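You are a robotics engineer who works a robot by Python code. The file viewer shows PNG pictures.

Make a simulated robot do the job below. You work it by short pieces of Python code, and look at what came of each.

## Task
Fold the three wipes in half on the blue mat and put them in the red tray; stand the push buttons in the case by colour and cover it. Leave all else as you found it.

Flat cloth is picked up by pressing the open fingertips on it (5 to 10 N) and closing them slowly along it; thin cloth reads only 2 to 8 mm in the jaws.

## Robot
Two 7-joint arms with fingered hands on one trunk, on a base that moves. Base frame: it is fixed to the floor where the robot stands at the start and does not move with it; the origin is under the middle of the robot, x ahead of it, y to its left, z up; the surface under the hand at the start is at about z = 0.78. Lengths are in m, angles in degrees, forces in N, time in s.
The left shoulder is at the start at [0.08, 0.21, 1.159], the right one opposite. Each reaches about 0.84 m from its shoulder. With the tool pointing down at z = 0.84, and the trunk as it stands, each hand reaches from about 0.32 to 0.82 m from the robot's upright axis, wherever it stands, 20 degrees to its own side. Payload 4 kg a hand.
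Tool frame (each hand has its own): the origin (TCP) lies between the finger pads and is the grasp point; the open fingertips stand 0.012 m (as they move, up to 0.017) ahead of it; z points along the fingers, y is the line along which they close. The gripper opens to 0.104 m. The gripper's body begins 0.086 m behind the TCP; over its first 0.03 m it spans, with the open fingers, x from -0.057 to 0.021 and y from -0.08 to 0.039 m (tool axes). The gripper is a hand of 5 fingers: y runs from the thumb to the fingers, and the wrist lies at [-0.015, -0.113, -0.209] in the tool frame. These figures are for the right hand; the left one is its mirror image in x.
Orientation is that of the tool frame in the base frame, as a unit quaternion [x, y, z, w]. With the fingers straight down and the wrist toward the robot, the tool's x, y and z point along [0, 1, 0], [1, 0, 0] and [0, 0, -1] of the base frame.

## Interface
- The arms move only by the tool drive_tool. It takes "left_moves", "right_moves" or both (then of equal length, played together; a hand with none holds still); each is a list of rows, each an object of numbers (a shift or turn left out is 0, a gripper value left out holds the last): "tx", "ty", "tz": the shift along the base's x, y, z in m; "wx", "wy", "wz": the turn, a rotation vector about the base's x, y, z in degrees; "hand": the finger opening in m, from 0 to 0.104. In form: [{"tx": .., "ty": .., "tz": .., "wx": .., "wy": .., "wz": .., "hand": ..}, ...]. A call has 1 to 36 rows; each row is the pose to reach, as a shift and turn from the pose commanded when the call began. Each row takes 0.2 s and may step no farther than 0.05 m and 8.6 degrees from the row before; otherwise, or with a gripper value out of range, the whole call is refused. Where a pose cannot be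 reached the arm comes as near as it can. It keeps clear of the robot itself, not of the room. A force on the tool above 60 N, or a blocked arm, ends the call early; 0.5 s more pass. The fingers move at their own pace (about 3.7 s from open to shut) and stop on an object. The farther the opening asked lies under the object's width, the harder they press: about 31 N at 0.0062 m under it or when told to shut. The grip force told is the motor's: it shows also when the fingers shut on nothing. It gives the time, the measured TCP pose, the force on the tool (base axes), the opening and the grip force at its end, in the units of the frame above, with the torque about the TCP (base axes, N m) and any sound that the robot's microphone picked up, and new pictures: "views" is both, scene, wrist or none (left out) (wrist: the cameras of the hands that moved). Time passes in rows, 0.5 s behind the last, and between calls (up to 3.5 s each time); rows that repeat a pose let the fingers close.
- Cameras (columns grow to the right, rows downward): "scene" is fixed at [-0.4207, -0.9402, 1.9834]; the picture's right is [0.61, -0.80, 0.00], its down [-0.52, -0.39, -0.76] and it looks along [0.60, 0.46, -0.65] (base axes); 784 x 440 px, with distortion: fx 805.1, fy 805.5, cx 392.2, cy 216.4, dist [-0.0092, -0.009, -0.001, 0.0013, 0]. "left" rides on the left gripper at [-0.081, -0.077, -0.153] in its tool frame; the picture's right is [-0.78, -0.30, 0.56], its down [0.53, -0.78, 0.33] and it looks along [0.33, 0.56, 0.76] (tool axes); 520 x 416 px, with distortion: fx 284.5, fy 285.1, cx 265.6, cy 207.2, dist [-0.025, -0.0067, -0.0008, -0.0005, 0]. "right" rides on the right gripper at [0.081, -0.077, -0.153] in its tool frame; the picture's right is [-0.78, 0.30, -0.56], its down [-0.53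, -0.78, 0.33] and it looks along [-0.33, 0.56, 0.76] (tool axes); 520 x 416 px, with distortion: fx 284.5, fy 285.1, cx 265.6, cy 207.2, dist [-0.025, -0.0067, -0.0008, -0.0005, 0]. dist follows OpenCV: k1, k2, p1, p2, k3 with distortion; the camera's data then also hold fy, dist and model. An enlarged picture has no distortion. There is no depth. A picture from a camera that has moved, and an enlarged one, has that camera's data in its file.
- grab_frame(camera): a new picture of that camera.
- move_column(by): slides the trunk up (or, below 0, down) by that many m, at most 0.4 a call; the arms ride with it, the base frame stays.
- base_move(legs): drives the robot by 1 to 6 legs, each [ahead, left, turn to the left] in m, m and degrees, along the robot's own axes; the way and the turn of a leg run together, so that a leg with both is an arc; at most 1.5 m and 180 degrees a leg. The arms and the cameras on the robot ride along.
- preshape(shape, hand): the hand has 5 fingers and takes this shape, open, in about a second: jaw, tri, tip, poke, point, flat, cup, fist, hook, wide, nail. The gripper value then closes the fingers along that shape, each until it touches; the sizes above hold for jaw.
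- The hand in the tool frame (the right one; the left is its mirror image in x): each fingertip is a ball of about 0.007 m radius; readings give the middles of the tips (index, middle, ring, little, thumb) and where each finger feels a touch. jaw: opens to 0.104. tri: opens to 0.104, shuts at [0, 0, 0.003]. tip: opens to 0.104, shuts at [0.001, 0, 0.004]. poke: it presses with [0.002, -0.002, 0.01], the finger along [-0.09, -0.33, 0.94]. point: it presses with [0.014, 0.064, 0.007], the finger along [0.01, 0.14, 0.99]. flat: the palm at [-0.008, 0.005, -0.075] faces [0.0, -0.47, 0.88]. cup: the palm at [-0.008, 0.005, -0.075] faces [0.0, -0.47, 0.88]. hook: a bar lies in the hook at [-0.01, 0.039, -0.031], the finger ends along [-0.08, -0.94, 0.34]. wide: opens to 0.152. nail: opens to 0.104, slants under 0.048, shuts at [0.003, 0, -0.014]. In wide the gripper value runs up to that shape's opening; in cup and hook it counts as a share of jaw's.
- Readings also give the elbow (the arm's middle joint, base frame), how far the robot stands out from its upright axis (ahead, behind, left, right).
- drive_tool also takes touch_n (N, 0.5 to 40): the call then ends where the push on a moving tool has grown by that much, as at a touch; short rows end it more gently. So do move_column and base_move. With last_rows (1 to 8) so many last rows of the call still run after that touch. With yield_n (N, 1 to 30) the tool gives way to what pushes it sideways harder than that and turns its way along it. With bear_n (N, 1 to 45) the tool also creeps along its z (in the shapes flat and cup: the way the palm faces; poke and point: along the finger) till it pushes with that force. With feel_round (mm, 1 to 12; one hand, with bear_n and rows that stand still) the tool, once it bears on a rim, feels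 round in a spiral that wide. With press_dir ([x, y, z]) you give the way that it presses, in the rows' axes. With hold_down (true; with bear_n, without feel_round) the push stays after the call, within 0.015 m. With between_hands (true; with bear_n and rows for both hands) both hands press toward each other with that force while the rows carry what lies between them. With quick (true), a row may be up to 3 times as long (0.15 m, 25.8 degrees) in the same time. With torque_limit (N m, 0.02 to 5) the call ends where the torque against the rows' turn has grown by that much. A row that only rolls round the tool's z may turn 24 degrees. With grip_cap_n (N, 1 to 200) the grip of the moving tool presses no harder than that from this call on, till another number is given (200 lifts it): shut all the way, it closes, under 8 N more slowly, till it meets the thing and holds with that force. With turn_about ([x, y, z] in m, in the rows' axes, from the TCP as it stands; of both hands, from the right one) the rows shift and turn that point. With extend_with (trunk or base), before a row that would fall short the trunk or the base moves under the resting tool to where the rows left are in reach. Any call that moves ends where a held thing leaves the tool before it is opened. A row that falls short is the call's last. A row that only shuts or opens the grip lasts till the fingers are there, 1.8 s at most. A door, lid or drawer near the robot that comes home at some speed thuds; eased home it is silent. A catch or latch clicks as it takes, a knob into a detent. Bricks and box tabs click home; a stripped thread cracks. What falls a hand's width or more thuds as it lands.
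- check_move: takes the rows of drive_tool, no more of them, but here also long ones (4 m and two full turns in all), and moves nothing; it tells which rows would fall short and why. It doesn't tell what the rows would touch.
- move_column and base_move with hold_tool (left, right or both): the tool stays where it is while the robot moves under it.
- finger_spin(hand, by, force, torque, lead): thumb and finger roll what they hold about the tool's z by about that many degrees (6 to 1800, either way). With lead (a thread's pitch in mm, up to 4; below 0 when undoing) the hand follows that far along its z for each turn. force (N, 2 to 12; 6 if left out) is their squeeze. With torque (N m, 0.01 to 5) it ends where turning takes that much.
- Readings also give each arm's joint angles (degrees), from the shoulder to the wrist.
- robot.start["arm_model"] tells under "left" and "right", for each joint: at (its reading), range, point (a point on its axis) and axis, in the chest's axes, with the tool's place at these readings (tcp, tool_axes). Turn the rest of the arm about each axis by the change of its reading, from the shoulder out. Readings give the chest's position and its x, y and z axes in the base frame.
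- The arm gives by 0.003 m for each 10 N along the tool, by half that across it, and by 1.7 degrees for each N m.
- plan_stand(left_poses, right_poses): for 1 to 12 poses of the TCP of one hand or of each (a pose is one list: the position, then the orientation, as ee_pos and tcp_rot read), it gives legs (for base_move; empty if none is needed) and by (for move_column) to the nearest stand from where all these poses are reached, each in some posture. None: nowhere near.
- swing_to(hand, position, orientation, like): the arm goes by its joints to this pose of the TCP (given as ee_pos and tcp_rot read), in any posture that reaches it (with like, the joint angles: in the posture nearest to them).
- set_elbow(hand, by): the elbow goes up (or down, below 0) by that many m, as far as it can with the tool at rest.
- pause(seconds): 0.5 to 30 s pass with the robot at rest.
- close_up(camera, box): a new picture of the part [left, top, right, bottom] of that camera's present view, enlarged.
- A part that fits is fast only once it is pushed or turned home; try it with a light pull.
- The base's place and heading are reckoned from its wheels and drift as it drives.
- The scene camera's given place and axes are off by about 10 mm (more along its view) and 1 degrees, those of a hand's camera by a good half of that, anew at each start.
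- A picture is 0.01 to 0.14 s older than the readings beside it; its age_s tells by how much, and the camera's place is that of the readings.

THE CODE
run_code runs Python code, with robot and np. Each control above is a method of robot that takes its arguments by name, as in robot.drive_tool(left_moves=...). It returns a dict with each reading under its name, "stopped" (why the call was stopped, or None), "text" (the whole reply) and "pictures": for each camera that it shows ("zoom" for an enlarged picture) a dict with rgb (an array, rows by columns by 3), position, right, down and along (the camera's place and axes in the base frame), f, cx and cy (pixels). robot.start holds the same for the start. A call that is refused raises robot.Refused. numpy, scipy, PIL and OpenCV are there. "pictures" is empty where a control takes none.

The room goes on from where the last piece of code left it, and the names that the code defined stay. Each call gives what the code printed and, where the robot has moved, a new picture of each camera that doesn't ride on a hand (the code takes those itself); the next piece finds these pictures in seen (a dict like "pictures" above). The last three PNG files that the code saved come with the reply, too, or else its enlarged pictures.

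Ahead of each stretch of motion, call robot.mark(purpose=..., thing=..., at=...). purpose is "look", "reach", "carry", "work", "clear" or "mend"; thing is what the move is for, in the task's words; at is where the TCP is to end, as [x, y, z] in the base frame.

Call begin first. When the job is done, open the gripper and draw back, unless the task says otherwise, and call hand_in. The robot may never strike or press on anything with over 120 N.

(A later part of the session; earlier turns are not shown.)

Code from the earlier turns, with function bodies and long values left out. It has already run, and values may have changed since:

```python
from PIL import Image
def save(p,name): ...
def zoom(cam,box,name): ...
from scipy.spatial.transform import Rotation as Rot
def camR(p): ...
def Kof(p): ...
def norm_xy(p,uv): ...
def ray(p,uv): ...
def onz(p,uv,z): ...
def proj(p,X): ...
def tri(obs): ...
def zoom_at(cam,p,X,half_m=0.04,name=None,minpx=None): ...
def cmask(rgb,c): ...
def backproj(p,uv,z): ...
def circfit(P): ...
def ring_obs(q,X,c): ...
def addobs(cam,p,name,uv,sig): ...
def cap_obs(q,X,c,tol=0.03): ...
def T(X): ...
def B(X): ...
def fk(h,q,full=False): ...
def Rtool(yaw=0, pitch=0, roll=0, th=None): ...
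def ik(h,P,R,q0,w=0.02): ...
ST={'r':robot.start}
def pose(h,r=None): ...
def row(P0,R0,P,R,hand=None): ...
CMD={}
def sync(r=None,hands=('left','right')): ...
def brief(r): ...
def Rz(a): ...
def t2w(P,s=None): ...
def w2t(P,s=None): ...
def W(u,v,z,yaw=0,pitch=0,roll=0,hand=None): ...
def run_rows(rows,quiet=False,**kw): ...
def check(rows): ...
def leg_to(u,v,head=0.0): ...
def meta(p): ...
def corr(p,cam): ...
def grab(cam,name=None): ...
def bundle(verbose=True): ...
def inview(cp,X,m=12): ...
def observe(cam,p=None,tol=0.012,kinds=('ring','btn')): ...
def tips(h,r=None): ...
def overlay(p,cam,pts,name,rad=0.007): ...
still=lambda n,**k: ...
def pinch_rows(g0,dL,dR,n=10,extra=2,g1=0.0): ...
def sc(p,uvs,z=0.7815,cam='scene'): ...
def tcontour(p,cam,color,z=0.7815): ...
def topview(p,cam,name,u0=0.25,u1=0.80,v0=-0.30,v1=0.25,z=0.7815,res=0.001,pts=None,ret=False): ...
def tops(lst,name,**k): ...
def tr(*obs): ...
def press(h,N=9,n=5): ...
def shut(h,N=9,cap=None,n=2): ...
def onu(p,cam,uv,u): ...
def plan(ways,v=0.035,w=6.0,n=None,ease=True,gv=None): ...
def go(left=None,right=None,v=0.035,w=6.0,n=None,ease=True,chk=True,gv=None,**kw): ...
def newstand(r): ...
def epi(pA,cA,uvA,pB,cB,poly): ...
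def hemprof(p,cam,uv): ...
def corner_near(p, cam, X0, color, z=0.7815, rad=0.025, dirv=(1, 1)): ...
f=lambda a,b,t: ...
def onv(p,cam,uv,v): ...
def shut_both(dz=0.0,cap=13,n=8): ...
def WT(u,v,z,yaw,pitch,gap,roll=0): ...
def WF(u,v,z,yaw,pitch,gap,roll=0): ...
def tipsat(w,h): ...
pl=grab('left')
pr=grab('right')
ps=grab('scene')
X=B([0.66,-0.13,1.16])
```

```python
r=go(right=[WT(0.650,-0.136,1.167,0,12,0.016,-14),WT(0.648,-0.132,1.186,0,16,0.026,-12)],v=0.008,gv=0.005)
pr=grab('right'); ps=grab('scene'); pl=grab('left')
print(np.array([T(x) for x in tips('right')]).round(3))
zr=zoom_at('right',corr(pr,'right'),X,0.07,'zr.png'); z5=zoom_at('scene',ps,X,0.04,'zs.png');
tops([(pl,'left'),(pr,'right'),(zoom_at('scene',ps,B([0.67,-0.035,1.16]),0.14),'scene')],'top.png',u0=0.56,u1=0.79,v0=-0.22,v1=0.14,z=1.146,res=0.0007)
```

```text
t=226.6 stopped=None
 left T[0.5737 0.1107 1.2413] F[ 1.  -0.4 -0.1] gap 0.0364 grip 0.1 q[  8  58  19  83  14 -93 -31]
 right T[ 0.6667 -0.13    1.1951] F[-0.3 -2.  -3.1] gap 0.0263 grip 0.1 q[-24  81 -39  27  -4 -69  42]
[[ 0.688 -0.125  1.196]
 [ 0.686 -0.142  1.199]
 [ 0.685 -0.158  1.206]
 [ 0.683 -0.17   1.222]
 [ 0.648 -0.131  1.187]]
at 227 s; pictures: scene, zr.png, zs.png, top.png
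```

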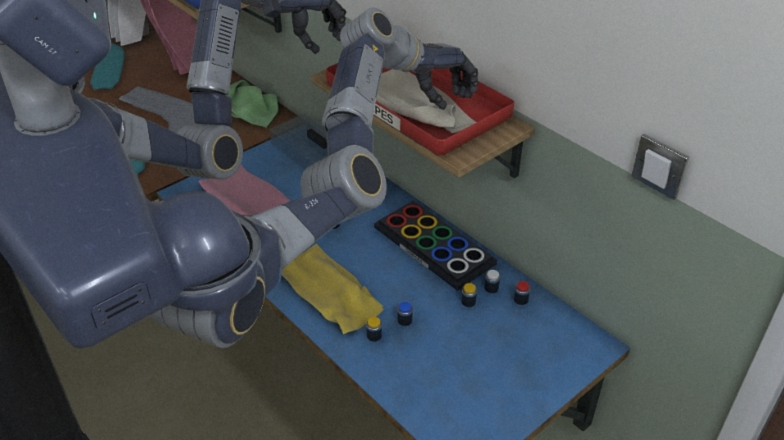

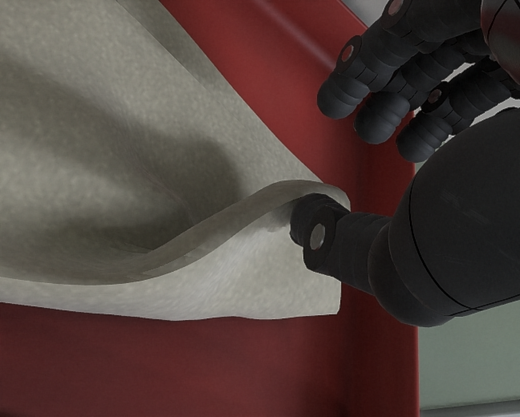

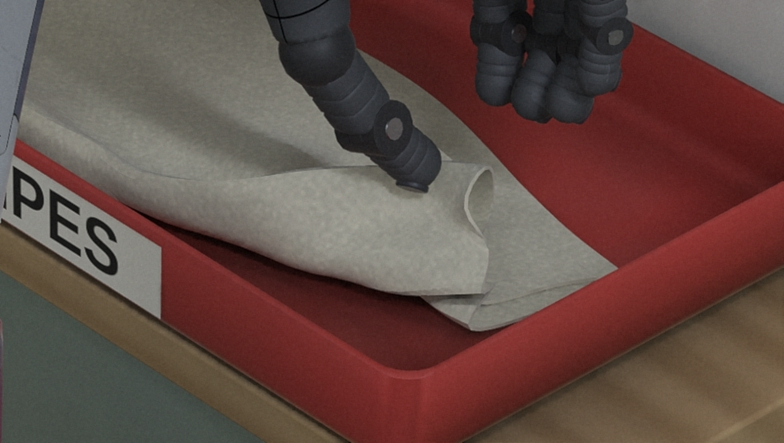

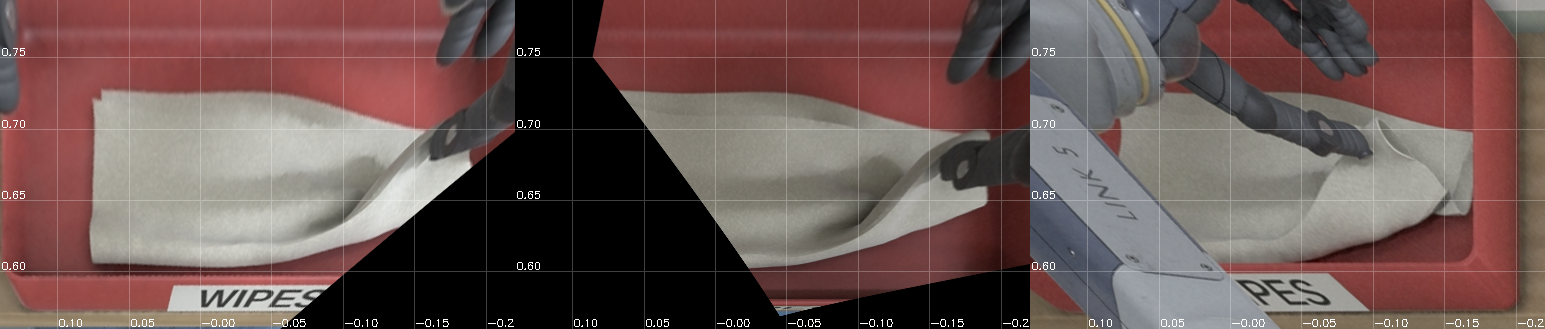

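```python
for yaw,roll,pitch in[(0,0,0),(10,0,0),(10,8,0),(0,12,0),(10,12,2),(15,5,2)]:
    for gap in(0.06,0.075):
        w=WT(0.638,-0.125,1.154,yaw,pitch,gap,roll)
        c=robot.check_move(right_moves=plan({'right':[w]})['right'])
        print(yaw,roll,pitch,gap,'every row is in reach' in c['text'],tipsat(w,'right').round(3).tolist())
print(tr((z5,'scene',(487,292)),(zr,'right',(339,313))), tr((z5,'scene',(485,166)),(zr,'right',(340,192))))
print(sc(z5,[(472,330),(425,298),(615,268)],1.145).round(3))
```

```text
0 0 0 0.06 False [[0.713, -0.119, 1.154], [0.713, -0.136, 1.153], [0.714, -0.153, 1.157], [0.713, -0.168, 1.173], [0.638, -0.125, 1.155]]
0 0 0 0.075 False [[0.728, -0.119, 1.154], [0.728, -0.136, 1.153], [0.729, -0.153, 1.157], [0.727, -0.168, 1.174], [0.638, -0.125, 1.155]]
10 0 0 0.06 False [[0.711, -0.106, 1.154], [0.714, -0.123, 1.153], [0.718, -0.139, 1.157], [0.719, -0.154, 1.173], [0.638, -0.125, 1.155]]
10 0 0 0.075 False [[0.726, -0.103, 1.154], [0.729, -0.12, 1.153], [0.732, -0.136, 1.157], [0.733, -0.152, 1.174], [0.638, -0.125, 1.155]]
10 8 0 0.06 True [[0.711, -0.106, 1.154], [0.714, -0.123, 1.151], [0.718, -0.139, 1.153], [0.72, -0.156, 1.167], [0.638, -0.125, 1.155]]
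10 8 0 0.075 False [[0.726, -0.103, 1.155], [0.729, -0.12, 1.151], [0.732, -0.137, 1.153], [0.734, -0.154, 1.168], [0.638, -0.125, 1.155]]
0 12 0 0.06 True [[0.713, -0.119, 1.155], [0.713, -0.136, 1.151], [0.714, -0.153, 1.151], [0.713, -0.171, 1.164], [0.638, -0.125, 1.155]]
0 12 0 0.075 True [[0.728, -0.119, 1.155], [0.728, -0.136, 1.151], [0.729, -0.153, 1.151], [0.727, -0.171, 1.165], [0.638, -0.125, 1.155]]
10 12 2 0.06 True [[0.711, -0.106, 1.157], [0.714, -0.122, 1.153], [0.718, -0.139, 1.154], [0.72, -0.157, 1.166], [0.638, -0.125, 1.155]]
10 12 2 0.075 True [[0.726, -0.104, 1.158], [0.729, -0.12, 1.154], [0.732, -0.137, 1.154], [0.734, -0.155, 1.168], [0.638, -0.125, 1.155]]
15 5 2 0.06 True [[0.709, -0.1, 1.157], [0.713, -0.116, 1.155], [0.719, -0.132, 1.157], [0.721, -0.148, 1.172], [0.638, -0.125, 1.155]]
15 5 2 0.075 False [[0.723, -0.096, 1.157], [0.728, -0.112, 1.155], [0.733, -0.128, 1.158], [0.735, -0.145, 1.173], [0.638, -0.125, 1.155]]
(array([ 0.638 , -0.1708,  1.1636]), [0.0006, 0.0006]) (array([ 0.6638, -0.1428,  1.1839]), [0.0001, 0.0001])
[[ 0.641 -0.163  1.145]
 [ 0.642 -0.142  1.145]
 [ 0.698 -0.168  1.145]]
at 227 s; pictures: scene
```

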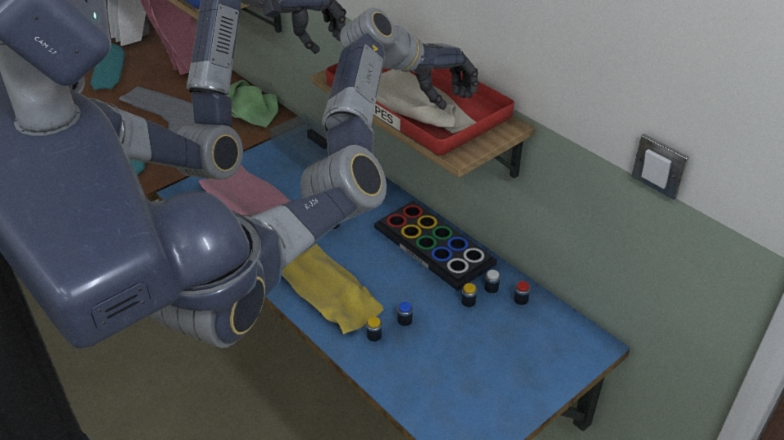

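```python
r=go(right=[WT(0.639,-0.126,1.178,0,8,0.034,0),WT(0.633,-0.123,1.163,0,3,0.038,8),WT(0.633,-0.122,1.153,0,1,0.038,10)],v=0.008,w=4,gv=0.005)
print(np.array([T(x) for x in tips('right')]).round(3))
pr=grab('right'); ps=grab('scene'); pl=grab('left')
zr=zoom_at('right',corr(pr,'right'),X,0.07,'zr.png'); z5=zoom_at('scene',ps,X,0.04,'zs.png'); zoom_at('left',corr(pl,'left'),X,0.07,'zl.png');
```

```text
t=229.1 stopped=None
 left T[0.5735 0.1104 1.2414] F[ 1.2 -0.3 -0.3] gap 0.0364 grip 0.2 q[  8  59  19  83  14 -93 -31]
 right T[ 0.6601 -0.1217  1.1599] F[-2.  -0.6  2.3] gap 0.0382 grip 0.1 q[-18  81 -27  25  15 -65  34]
[[ 0.686 -0.114  1.157]
 [ 0.686 -0.132  1.154]
 [ 0.686 -0.15   1.156]
 [ 0.689 -0.166  1.165]
 [ 0.633 -0.121  1.156]]
at 229 s; pictures: scene, zr.png, zs.png, zl.png
```

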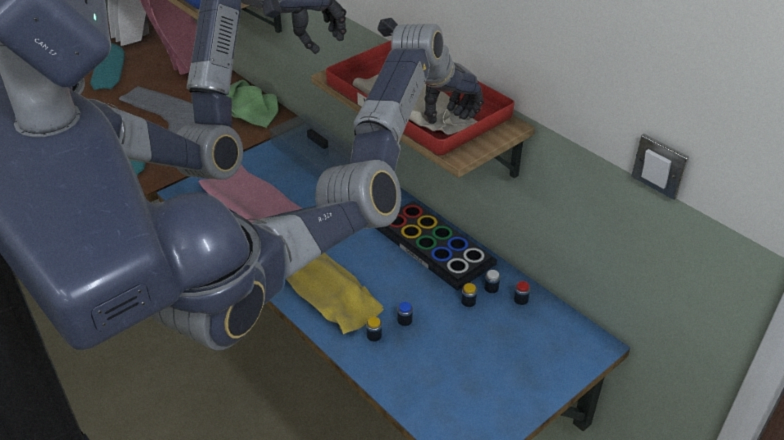

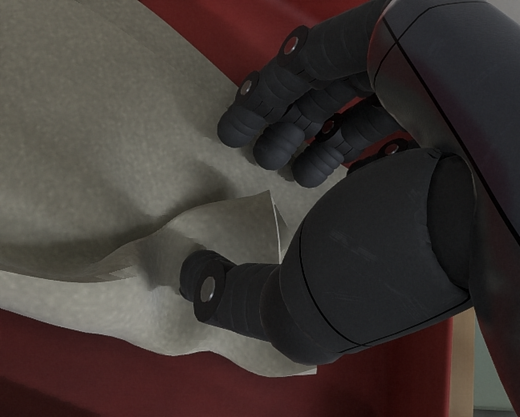

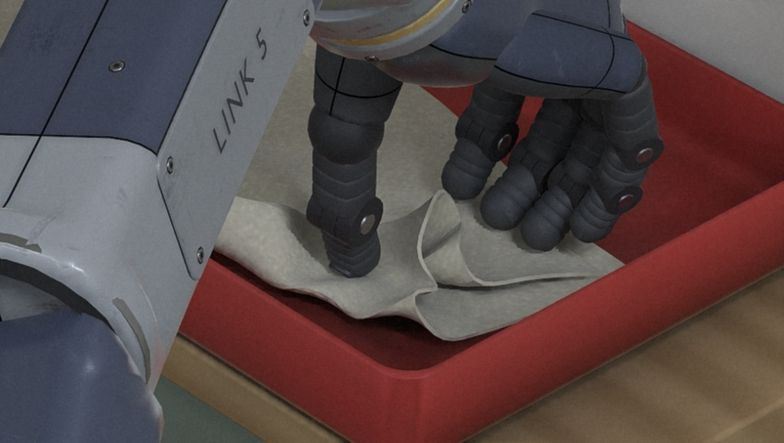

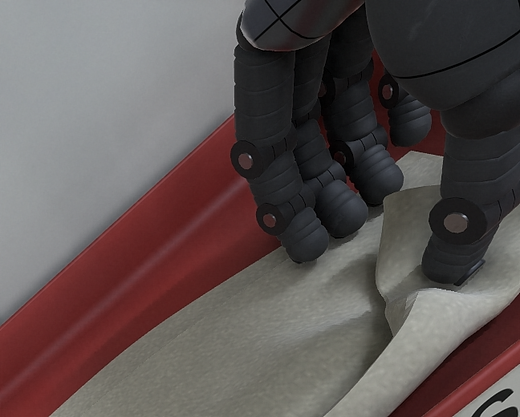

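```python
r=go(right=[WT(0.633,-0.122,1.1515,0,0.5,0.041,10),WT(0.631,-0.123,1.1515,0,0.3,0.074,11)],v=0.004,w=4,gv=0.004)
print(np.array([T(x) for x in tips('right')]).round(3))
pr=grab('right'); ps=grab('scene'); pl=grab('left')
X=B([0.68,-0.13,1.155])
zr=zoom_at('right',corr(pr,'right'),X,0.08,'zr.png'); z5=zoom_at('scene',ps,X,0.05,'zs.png'); zoom_at('left',corr(pl,'left'),X,0.08,'zl.png');
```

```text
t=231.9 stopped=None
 left T[0.5735 0.1105 1.2415] F[ 1.3 -0.5 -0.3] gap 0.0364 grip 0.1 q[  8  59  19  82  14 -93 -31]
 right T[ 0.6775 -0.1222  1.1595] F[-1.4  0.5  3. ] gap 0.0734 grip 12.8 q[-20  86 -25  12  17 -58  31]
[[ 0.719 -0.116  1.158]
 [ 0.723 -0.132  1.156]
 [ 0.718 -0.15   1.155]
 [ 0.719 -0.167  1.164]
 [ 0.636 -0.122  1.155]]
at 233 s; pictures: scene, zr.png, zs.png, zl.png
```

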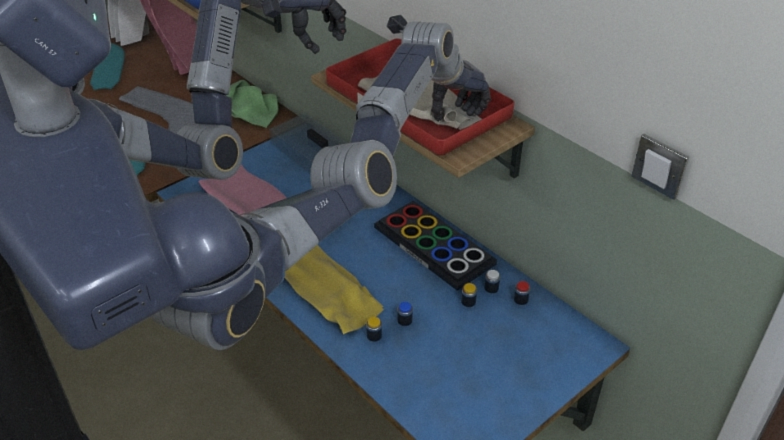

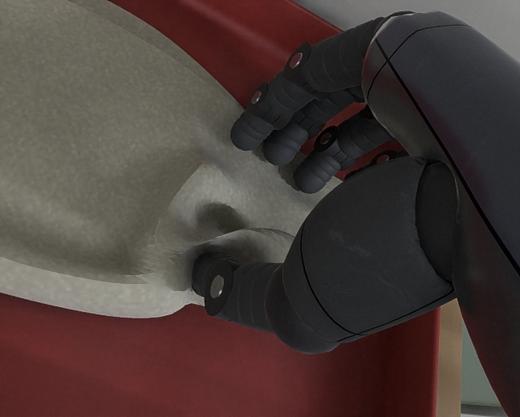

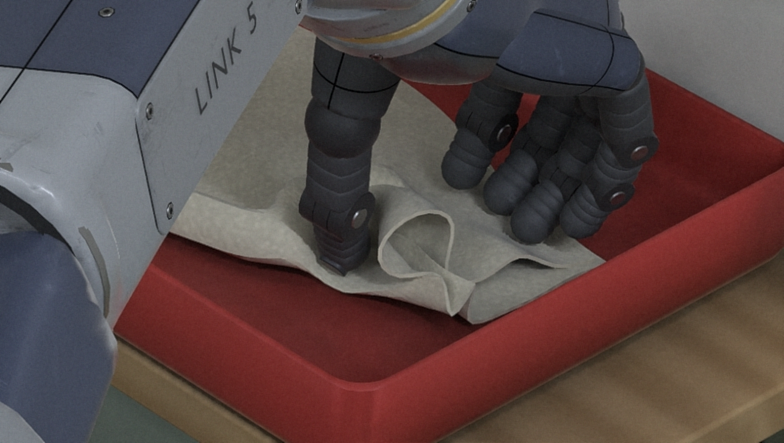

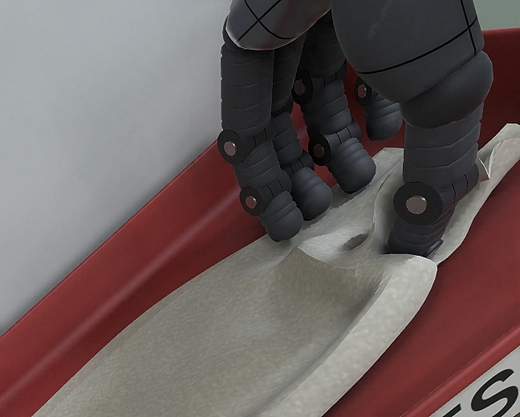

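```python
X=B([0.665,-0.14,1.16])
zr=zoom_at('right',corr(pr,'right'),B([0.665,-0.12,1.16]),0.04,'zr.png'); z5=zoom_at('scene',ps,X,0.02); zl=zoom_at('left',corr(pl,'left'),B([0.665,-0.12,1.16]),0.04,'zl.png');
Image.fromarray(z5['rgb']).crop((220,90,620,350)).resize((1200,780),Image.LANCZOS).save('zs.png')
print(ST['r']['text'][:1500])
```

```text
t: 231.9
left_ee_pos: [0.5853, -0.0012, 1.2415]
left_tcp_rot: [0.825, 0.544, 0.085, 0.131]
left_force: [1.3, -0.5, -0.3]
left_torque: [-0.09, 0.14, 0.04]
left_finger_gap: 0.0364
left_grasp_force: 0.1
left_shape: jaw
left_fingertips: [[-0.0057, 0.0245, 0.0039], [0.0115, 0.0249, 0.0041], [0.0276, 0.0246, 0.0004], [0.0434, 0.0269, -0.0117], [0.0005, -0.0244, 0.0032]]
left_joint angles: [8.0, 58.7, 19.4, 82.5, 13.7, -92.9, -31.0]
left_elbow: [0.26, -0.01, 1.175]
right_ee_pos: [0.6418, -0.2497, 1.1595]
right_tcp_rot: [0.769, 0.633, 0.081, -0.053]
right_force: [-1.4, 0.5, 3.0]
right_torque: [-0.17, -0.75, -0.14]
right_finger_gap: 0.0734
right_grasp_force: 12.8
right_shape: jaw
right_fingertips: [[0.0059, 0.0411, 0.0037], [-0.011, 0.0458, 0.0027], [-0.0279, 0.0405, -0.0002], [-0.0439, 0.0419, -0.0118], [0.0001, -0.0414, 0.0033]]
right_joint angles: [-20.2, 85.7, -25.4, 12.5, 16.8, -58.3, 31.2]
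right_elbow: [0.228, -0.363, 1.307]
right joints allow a turn about the tool's z of: [0.0, -30.0]
trunk travel left (down, up): [-0.722, 0.118]
robot x, y, heading: [-0.1086, -0.1785, -11.1]
stands out: [0.82, 0.27, 0.41, 0.29]
chest position: [-0.1013, -0.1794, 1.3469]
chest axes: [[0.9809, -0.1943, -0.0028], [0.1943, 0.9809, -0.0009], [0.0029, 0.0003, 1.0]]
at 233 s; pictures: zr.png, zl.png, zs.png
```

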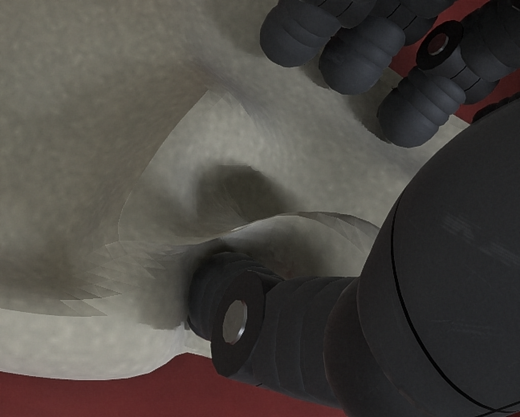

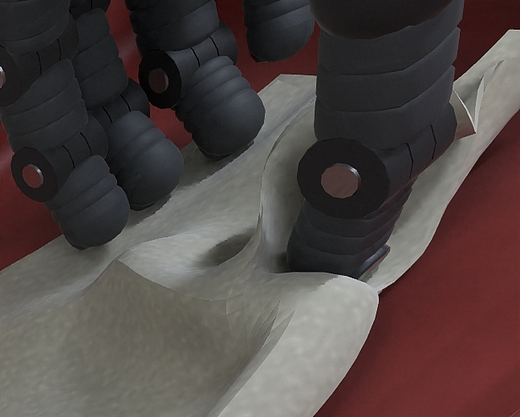

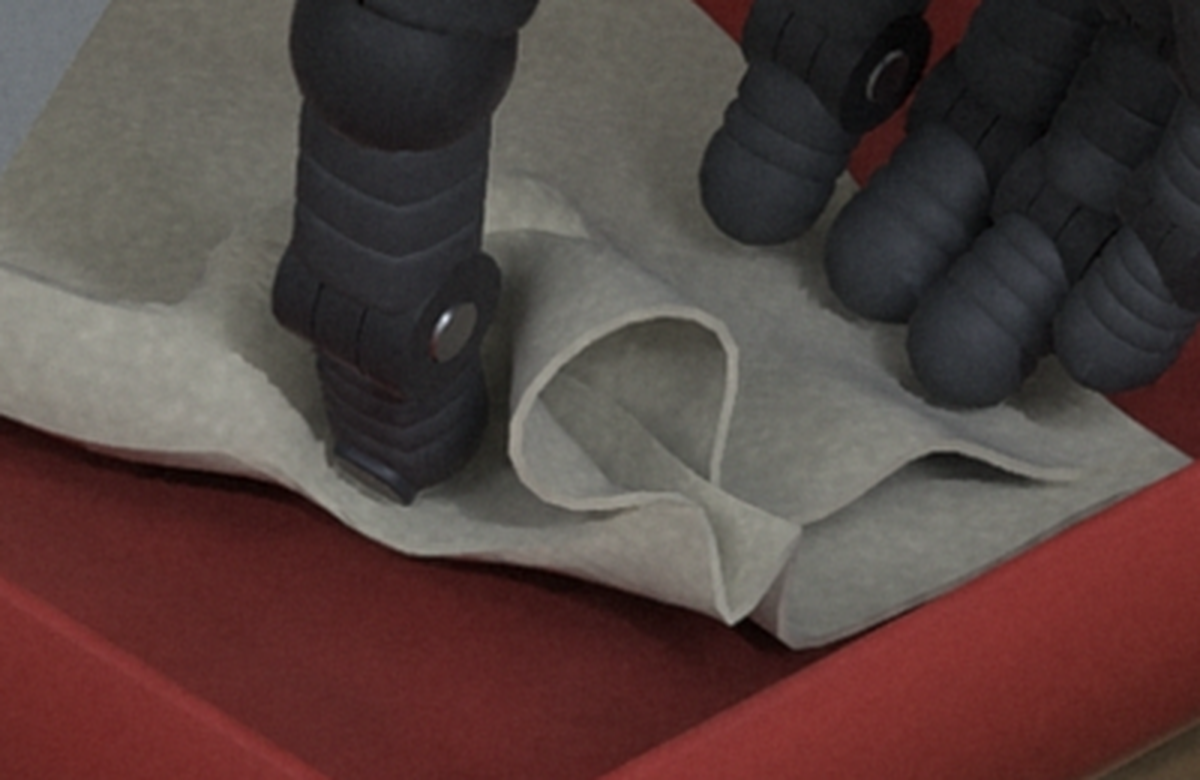

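```python
r=go(right=[WT(0.631,-0.122,1.165,0,3,0.074,9),WT(0.61,-0.105,1.215,5,14,0.06,0)],v=0.015,w=4,gv=0.006)
pr=grab('right'); ps=grab('scene'); pl=grab('left')
X=B([0.68,-0.125,1.155])
zr=zoom_at('right',corr(pr,'right'),X,0.07,'zr.png'); z5=zoom_at('scene',ps,X,0.04,'zs.png'); zl=zoom_at('left',corr(pl,'left'),X,0.07,'zl.png');
```

```text
t=235.0 stopped=None
 left T[0.5739 0.1105 1.2413] F[ 1.6  0.5 -0.5] gap 0.0364 grip 0.0 q[  8  59  19  83  14 -93 -31]
 right T[ 0.6452 -0.1016  1.2275] F[-0.2 -2.9 -3.5] gap 0.0594 grip 0.1 q[-20  79 -34  40   6 -71  36]
at 235 s; pictures: scene, zr.png, zs.png, zl.png
```

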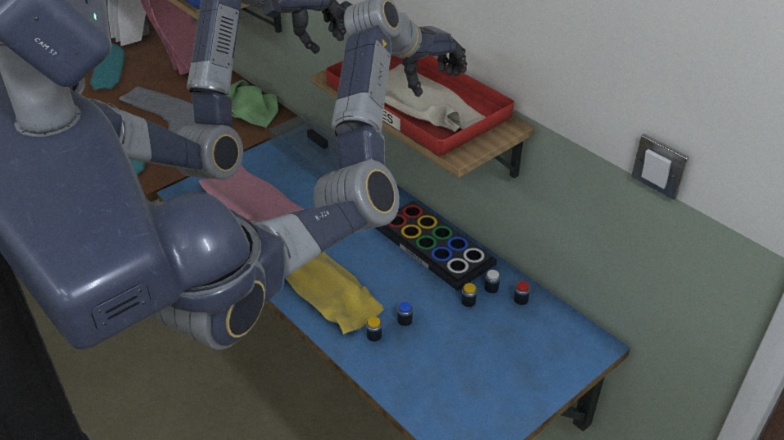

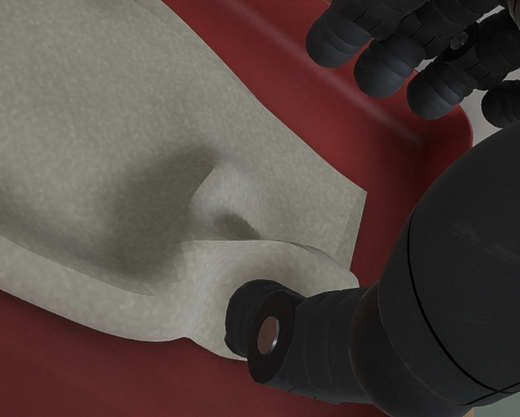

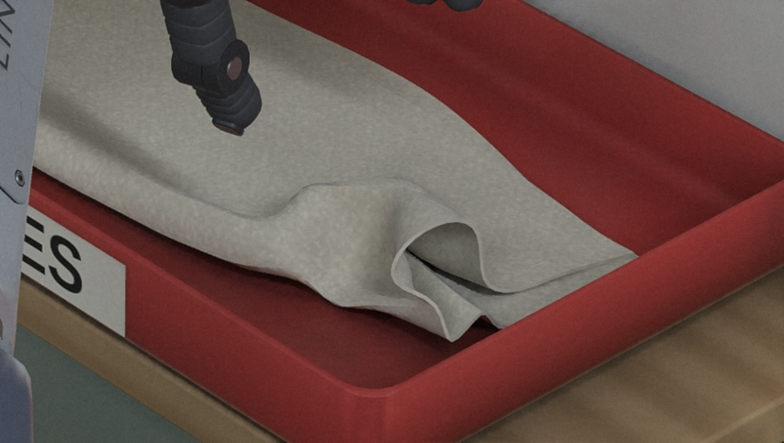

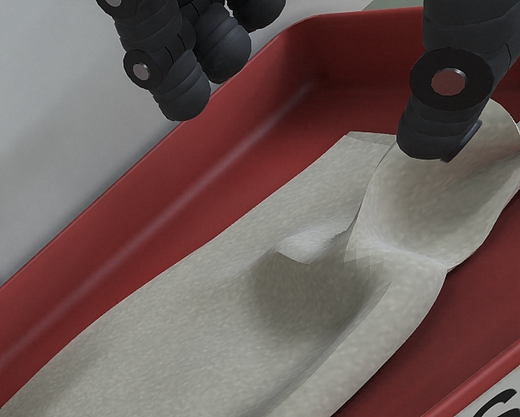

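```python
zs=zoom_at('scene',ps,B([0.67,-0.035,1.16]),0.14)
tops([(pl,'left'),(pr,'right'),(zs,'scene')],'top.png',u0=0.56,u1=0.79,v0=-0.22,v1=0.14,z=1.146,res=0.0007)
tops([(pl,'left'),(pr,'right'),(zs,'scene')],'top2.png',u0=0.56,u1=0.79,v0=-0.22,v1=-0.05,z=1.175,res=0.0004)
print(sc(z5,[(452,342),(335,305),(305,283),(250,265),(497,328),(636,255),(500,293)],1.146).round(3))
```

```text
[[ 0.646 -0.165  1.146]
 [ 0.633 -0.127  1.146]
 [ 0.634 -0.113  1.146]
 [ 0.628 -0.094  1.146]
 [ 0.661 -0.169  1.146]
 [ 0.722 -0.169  1.146]
 [ 0.676 -0.156  1.146]]
at 235 s; pictures: top.png, top2.png
```

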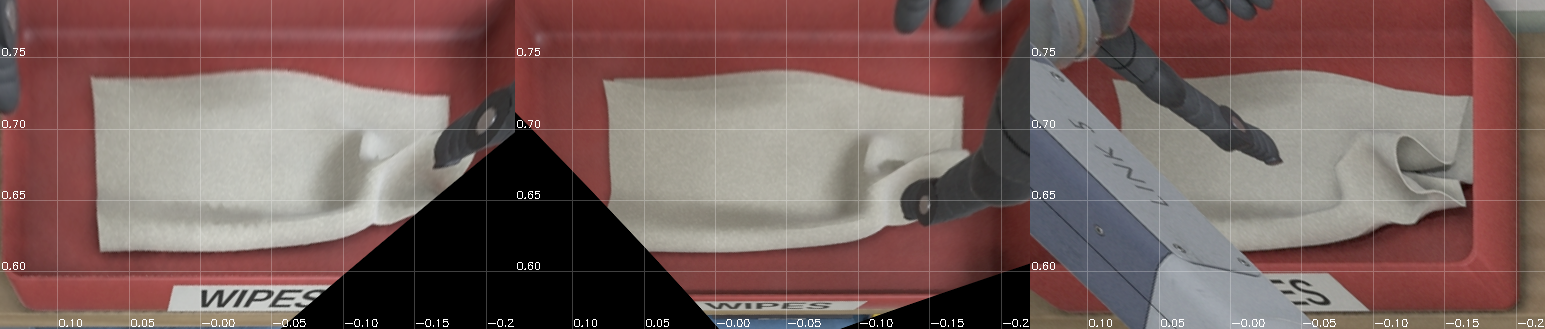

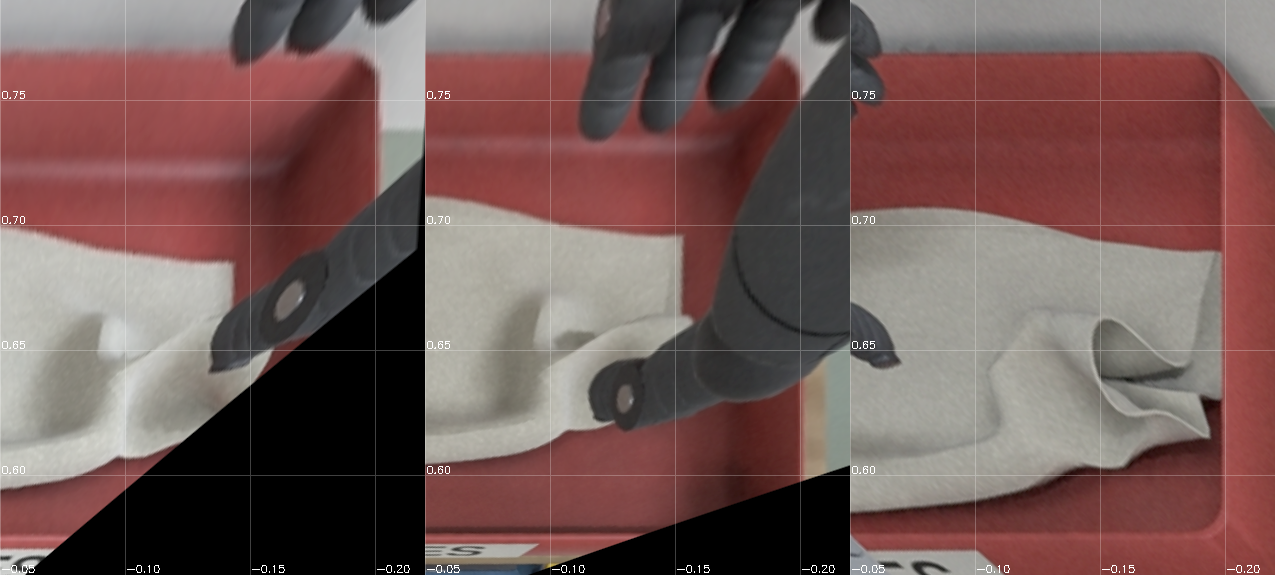

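```python
r=go(right=[WT(0.634,-0.143,1.180,8,7,0.05,0),WT(0.642,-0.148,1.162,8,2,0.048,0),WT(0.644,-0.148,1.1505,8,0,0.046,0)],v=[0.018,0.01,0.006],w=4,gv=0.006)
print(np.array([T(x) for x in tips('right')]).round(3))
pr=grab('right'); ps=grab('scene'); pl=grab('left')
X=B([0.675,-0.135,1.155])
zr=zoom_at('right',corr(pr,'right'),X,0.07,'zr.png'); z5=zoom_at('scene',ps,X,0.04,'zs.png'); zl=zoom_at('left',corr(pl,'left'),X,0.07,'zl.png');
```

```text
t=237.5 stopped=None
 left T[0.5734 0.1104 1.2414] F[ 2.1  0.4 -0.4] gap 0.0364 grip 0.1 q[  8  59  19  82  14 -93 -31]
 right T[ 0.6755 -0.142   1.1587] F[-1.4 -0.8  3.9] gap 0.0461 grip 0.0 q[-23  91 -27   3  16 -58  19]
[[ 0.704 -0.132  1.155]
 [ 0.707 -0.149  1.154]
 [ 0.71  -0.164  1.158]
 [ 0.715 -0.18   1.171]
 [ 0.645 -0.148  1.155]]
at 237 s; pictures: scene, zr.png, zs.png, zl.png
```

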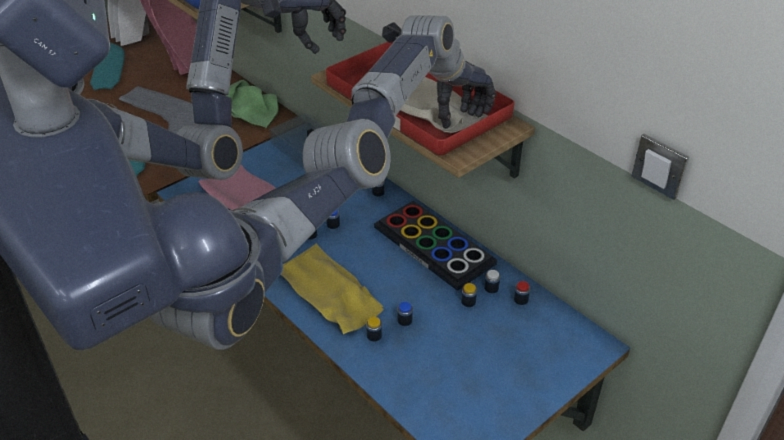

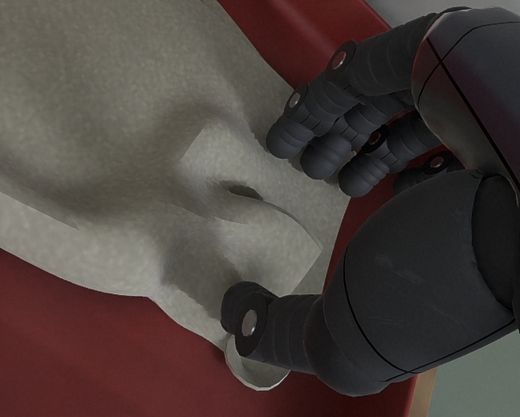

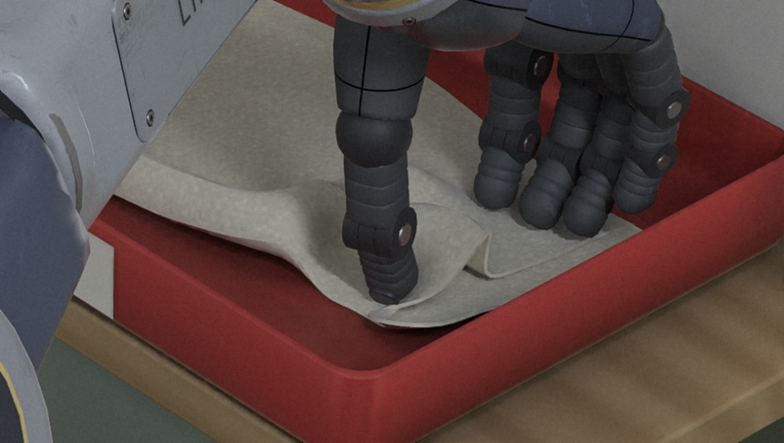

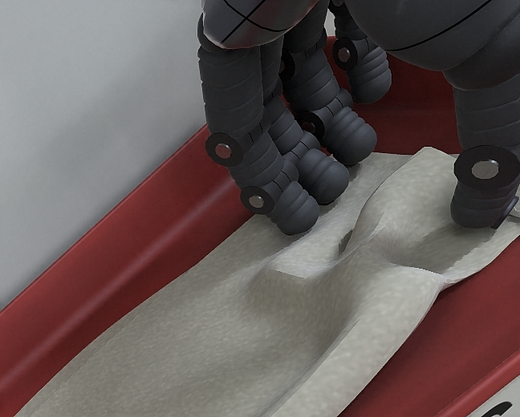

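```python
r=go(right=[WT(0.617,-0.151,1.1505,8,0,0.074,0)],v=0.003,w=4,gv=0.004)
print(np.array([T(x) for x in tips('right')]).round(3))
pr=grab('right'); ps=grab('scene'); pl=grab('left')
X=B([0.665,-0.135,1.155])
zr=zoom_at('right',corr(pr,'right'),X,0.07,'zr.png'); z5=zoom_at('scene',ps,X,0.04,'zs.png'); zl=zoom_at('left',corr(pl,'left'),X,0.07,'zl.png');
```

```text
t=239.8 stopped=None
 left T[0.5738 0.1104 1.2413] F[ 2.1  0.4 -0.6] gap 0.0364 grip 0.1 q[  8  59  19  82  14 -93 -31]
 right T[ 0.6626 -0.1432  1.1576] F[ 0.8 -3.2  1.3] gap 0.0716 grip 8.2 q[-19  83 -28  20  15 -65  22]
[[ 0.705 -0.131  1.154]
 [ 0.711 -0.147  1.155]
 [ 0.708 -0.164  1.158]
 [ 0.708 -0.179  1.17 ]
 [ 0.621 -0.149  1.154]]
at 241 s; pictures: scene, zr.png, zs.png, zl.png
```

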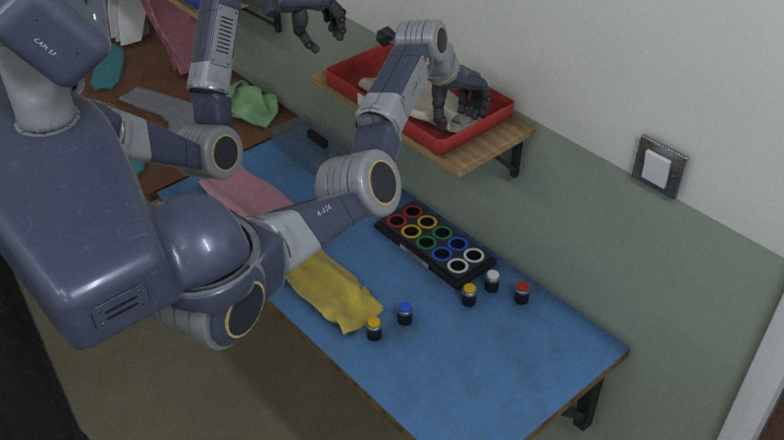

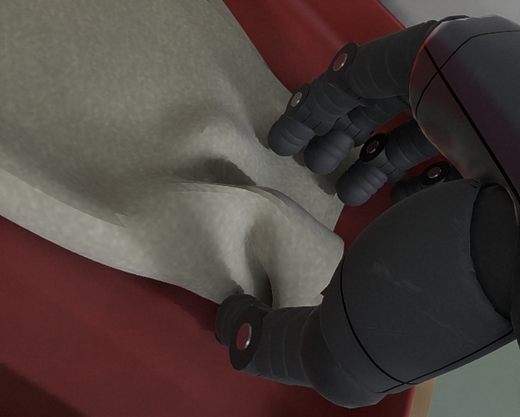

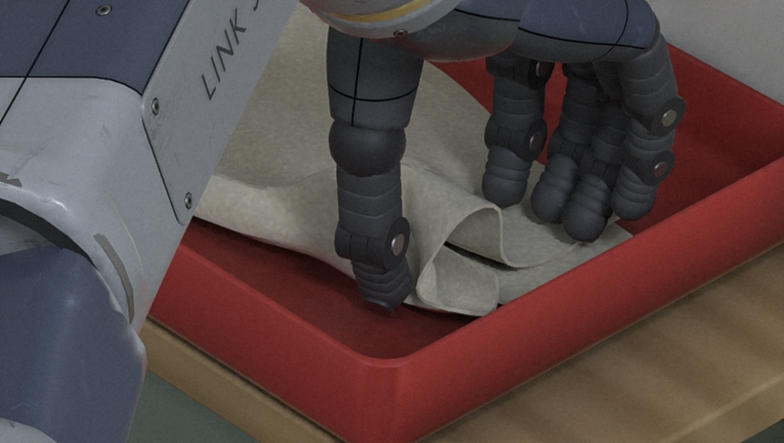

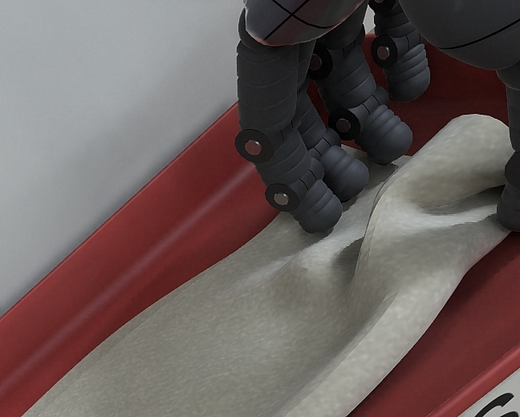

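```python
r=go(right=[WT(0.615,-0.150,1.168,8,4,0.072,0),WT(0.612,-0.165,1.205,8,12,0.06,0)],v=0.014,w=4,gv=0.006)
pr=grab('right'); ps=grab('scene'); pl=grab('left')
X=B([0.665,-0.13,1.155])
zr=zoom_at('right',corr(pr,'right'),X,0.05,'zr.png'); z5=zoom_at('scene',ps,X,0.02); zl=zoom_at('left',corr(pl,'left'),X,0.05,'zl.png');
Image.fromarray(z5['rgb']).crop((200,80,620,360)).resize((1260,840),Image.LANCZOS).save('zs.png')
```

```text
t=242.4 stopped=None
 left T[0.5739 0.1103 1.2413] F[ 2.   0.6 -1.1] gap 0.0364 grip 0.1 q[  8  59  19  83  14 -93 -31]
 right T[ 0.648  -0.1603  1.2162] F[-1.9  1.2 -1.7] gap 0.0598 grip 0.1 q[-11  75 -32  50  12 -73  28]
at 242 s; pictures: scene, zr.png, zl.png, zs.png
```

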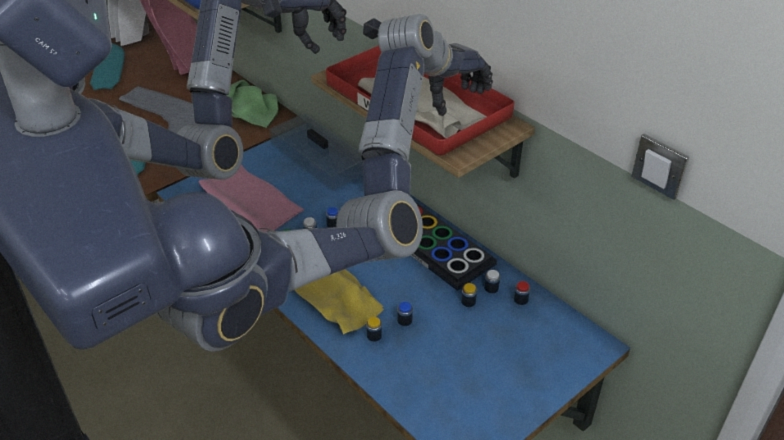

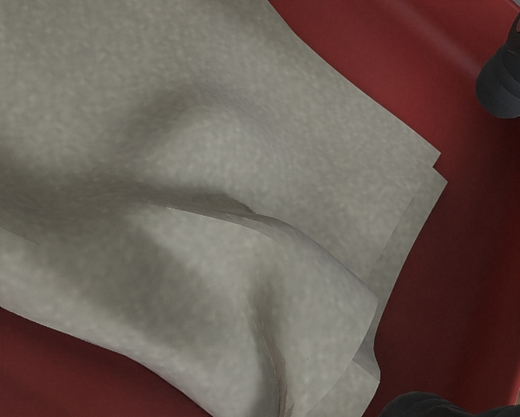

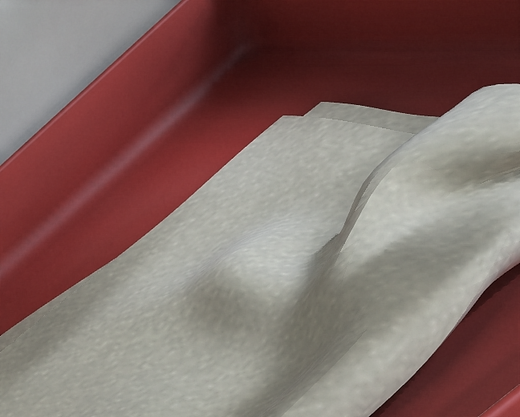

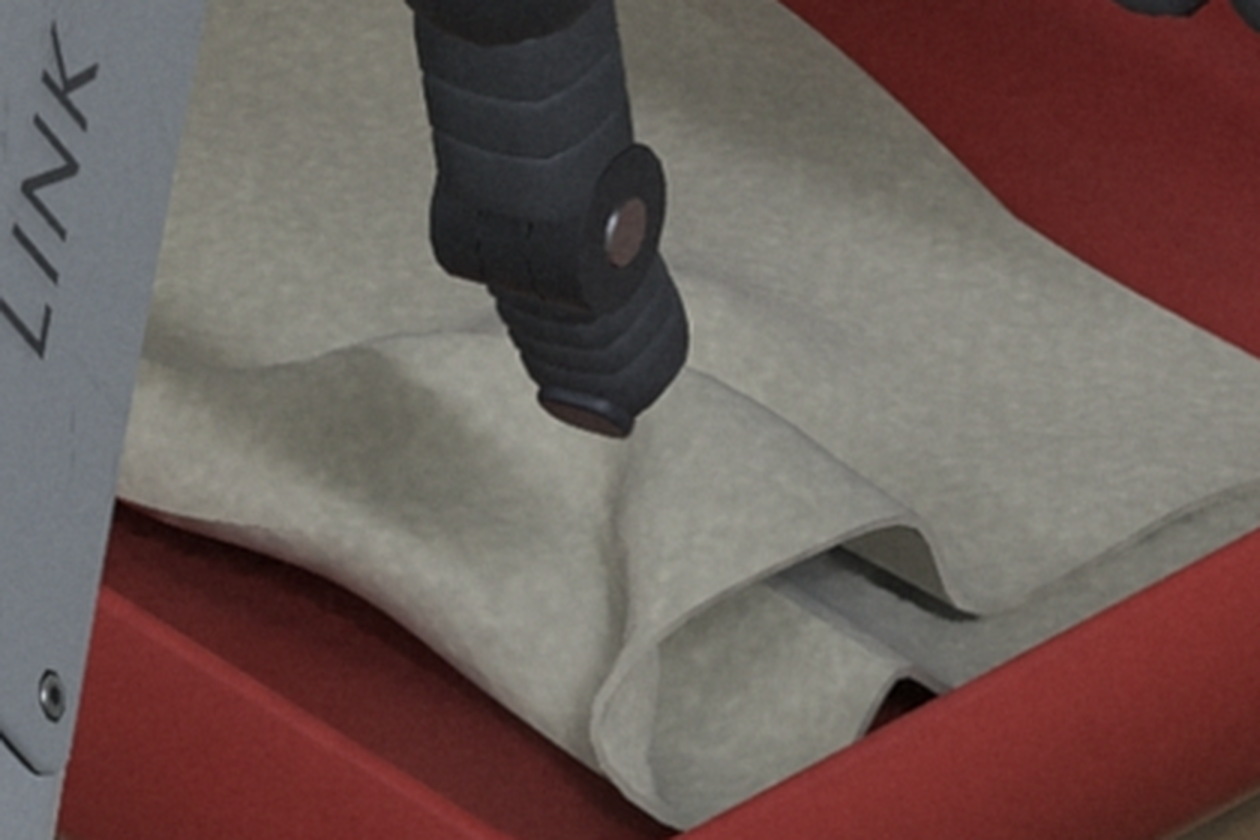

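```python
zs=zoom_at('scene',ps,B([0.67,-0.035,1.16]),0.14)
tops([(pl,'left'),(pr,'right'),(zs,'scene')],'top.png',u0=0.56,u1=0.79,v0=-0.22,v1=0.14,z=1.146,res=0.0007)
save(pr,'r.png')
def zp(x,y): return (200+x/3,80+y/3)
print(tr((z5,'scene',zp(915,520)),(zr,'right',(377,300))), tr((z5,'scene',zp(905,665)),(zr,'right',(378,375))))
```

```text
(array([ 0.6577, -0.164 ,  1.1635]), [0.0002, 0.0002]) (array([ 0.6461, -0.1748,  1.1566]), [0.0003, 0.0003])
at 242 s; pictures: top.png, r.png
```

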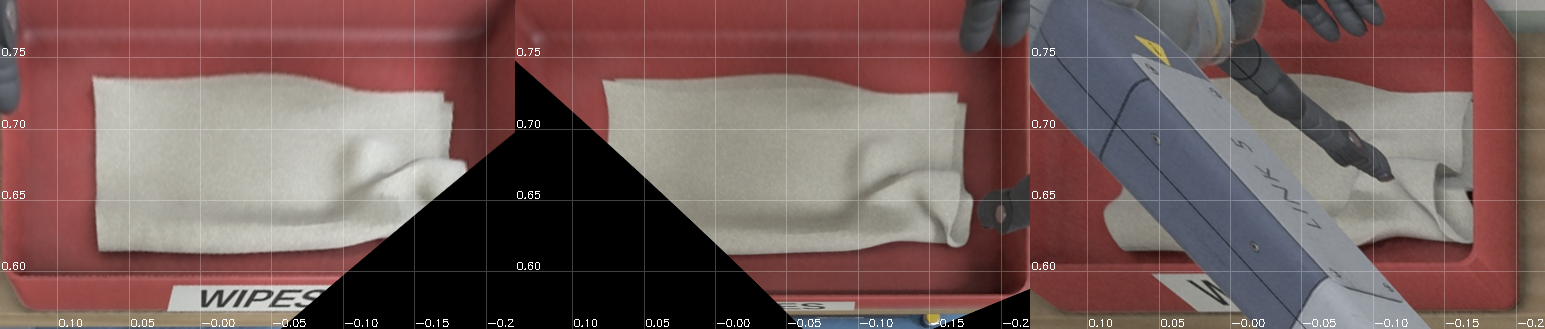

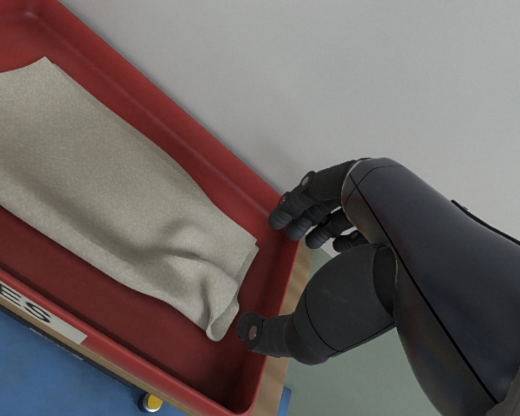

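```python
def ck(L,R_):
    rows={}
    for h,ws in(('left',L),('right',R_)):
        P0,R0=CMD[h]; rows[h]=[]
        for P,R,g in ws:
            d=P-P0; w=np.degrees(Rot.from_matrix(R@R0.T).as_rotvec()); rows[h].append(dict(tx=float(d[0]),ty=float(d[1]),tz=float(d[2]),wx=float(w[0]),wy=float(w[1]),wz=float(w[2])))
    c=robot.check_move(left_moves=rows['left'],right_moves=rows['right']); print(c['text'][:900])
ck([W(0.46,0.07,1.22,-12,15),W(0.40,0.05,0.95,-12,5),W(0.39,0.05,0.79,-12,2),W(0.335,0.05,0.79,-12,15),W(0.31,0.05,0.765,-12,47)],
   [W(0.46,-0.14,1.22,12,15),W(0.40,-0.128,0.95,12,5),W(0.39,-0.128,0.79,12,2),W(0.335,-0.128,0.79,12,15),W(0.31,-0.128,0.765,12,47)])
zy=zoom_at('scene',ps,B([0.44,-0.035,0.78]),0.13,'zy.png')
```

```text
every row is in reach
left fingertips at the last pose, as now bent (base frame): [[0.331, -0.021, 0.781], [0.337, -0.006, 0.781], [0.342, 0.011, 0.783], [0.34, 0.028, 0.793], [0.301, -0.002, 0.745]]
right fingertips at the last pose, as now bent (base frame): [[0.308, -0.176, 0.79], [0.309, -0.193, 0.79], [0.307, -0.209, 0.793], [0.299, -0.226, 0.803], [0.257, -0.183, 0.737]]
at 242 s; pictures: scene, zy.png
```

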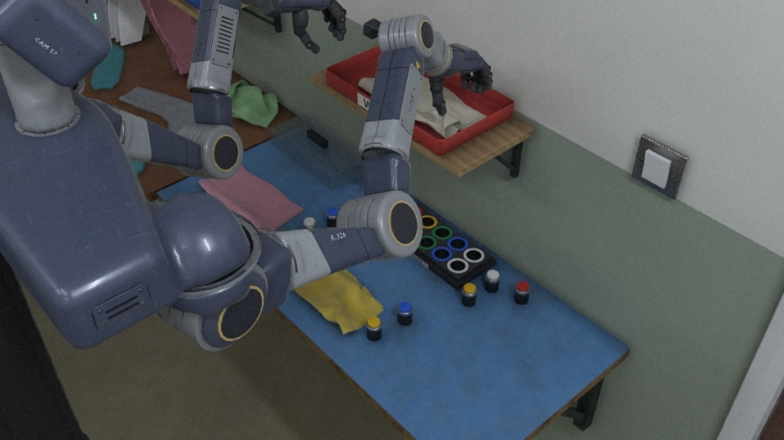

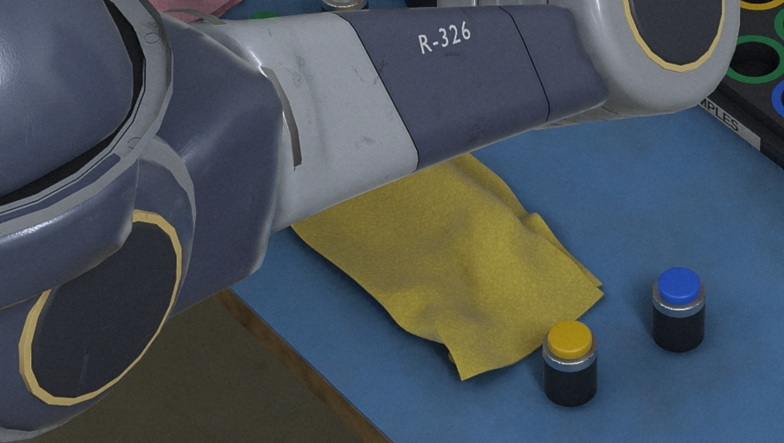

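```python
robot.mark(purpose='reach',thing='yellow wipe',at=list(map(float,B([0.39,-0.04,0.79]))))
L=[W(0.51,0.09,1.225,-12,16),W(0.44,0.07,1.14,-12,12),W(0.395,0.055,0.99,-12,6),W(0.385,0.05,0.865,-12,3,hand=0.03)]
R_=[W(0.54,-0.155,1.225,10,14),W(0.45,-0.145,1.15,12,12),W(0.395,-0.133,0.99,12,6),W(0.385,-0.128,0.865,12,3,hand=0.03)]
r=go(left=L,right=R_,v=0.04)
pl=grab('left','l.png'); pr=grab('right','r.png'); ps=grab('scene')
tops([(pl,'left'),(pr,'right')],'top.png',u0=0.31,u1=0.55,v0=-0.23,v1=0.16,z=0.784,res=0.0005)
```

```text
t=246.8 stopped=None
 left T[0.3844 0.0507 0.8656] F[ 0.6  0.5 -0.7] gap 0.0306 grip 0.1 q[ -3  -3  20  93  23 -56 -35]
 right T[ 0.384  -0.1284  0.8657] F[-1.5 -1.  -1.1] gap 0.0281 grip 0.0 q[ -3  19 -55  77 -16 -61  52]
at 247 s; pictures: scene, l.png, r.png, top.png
```

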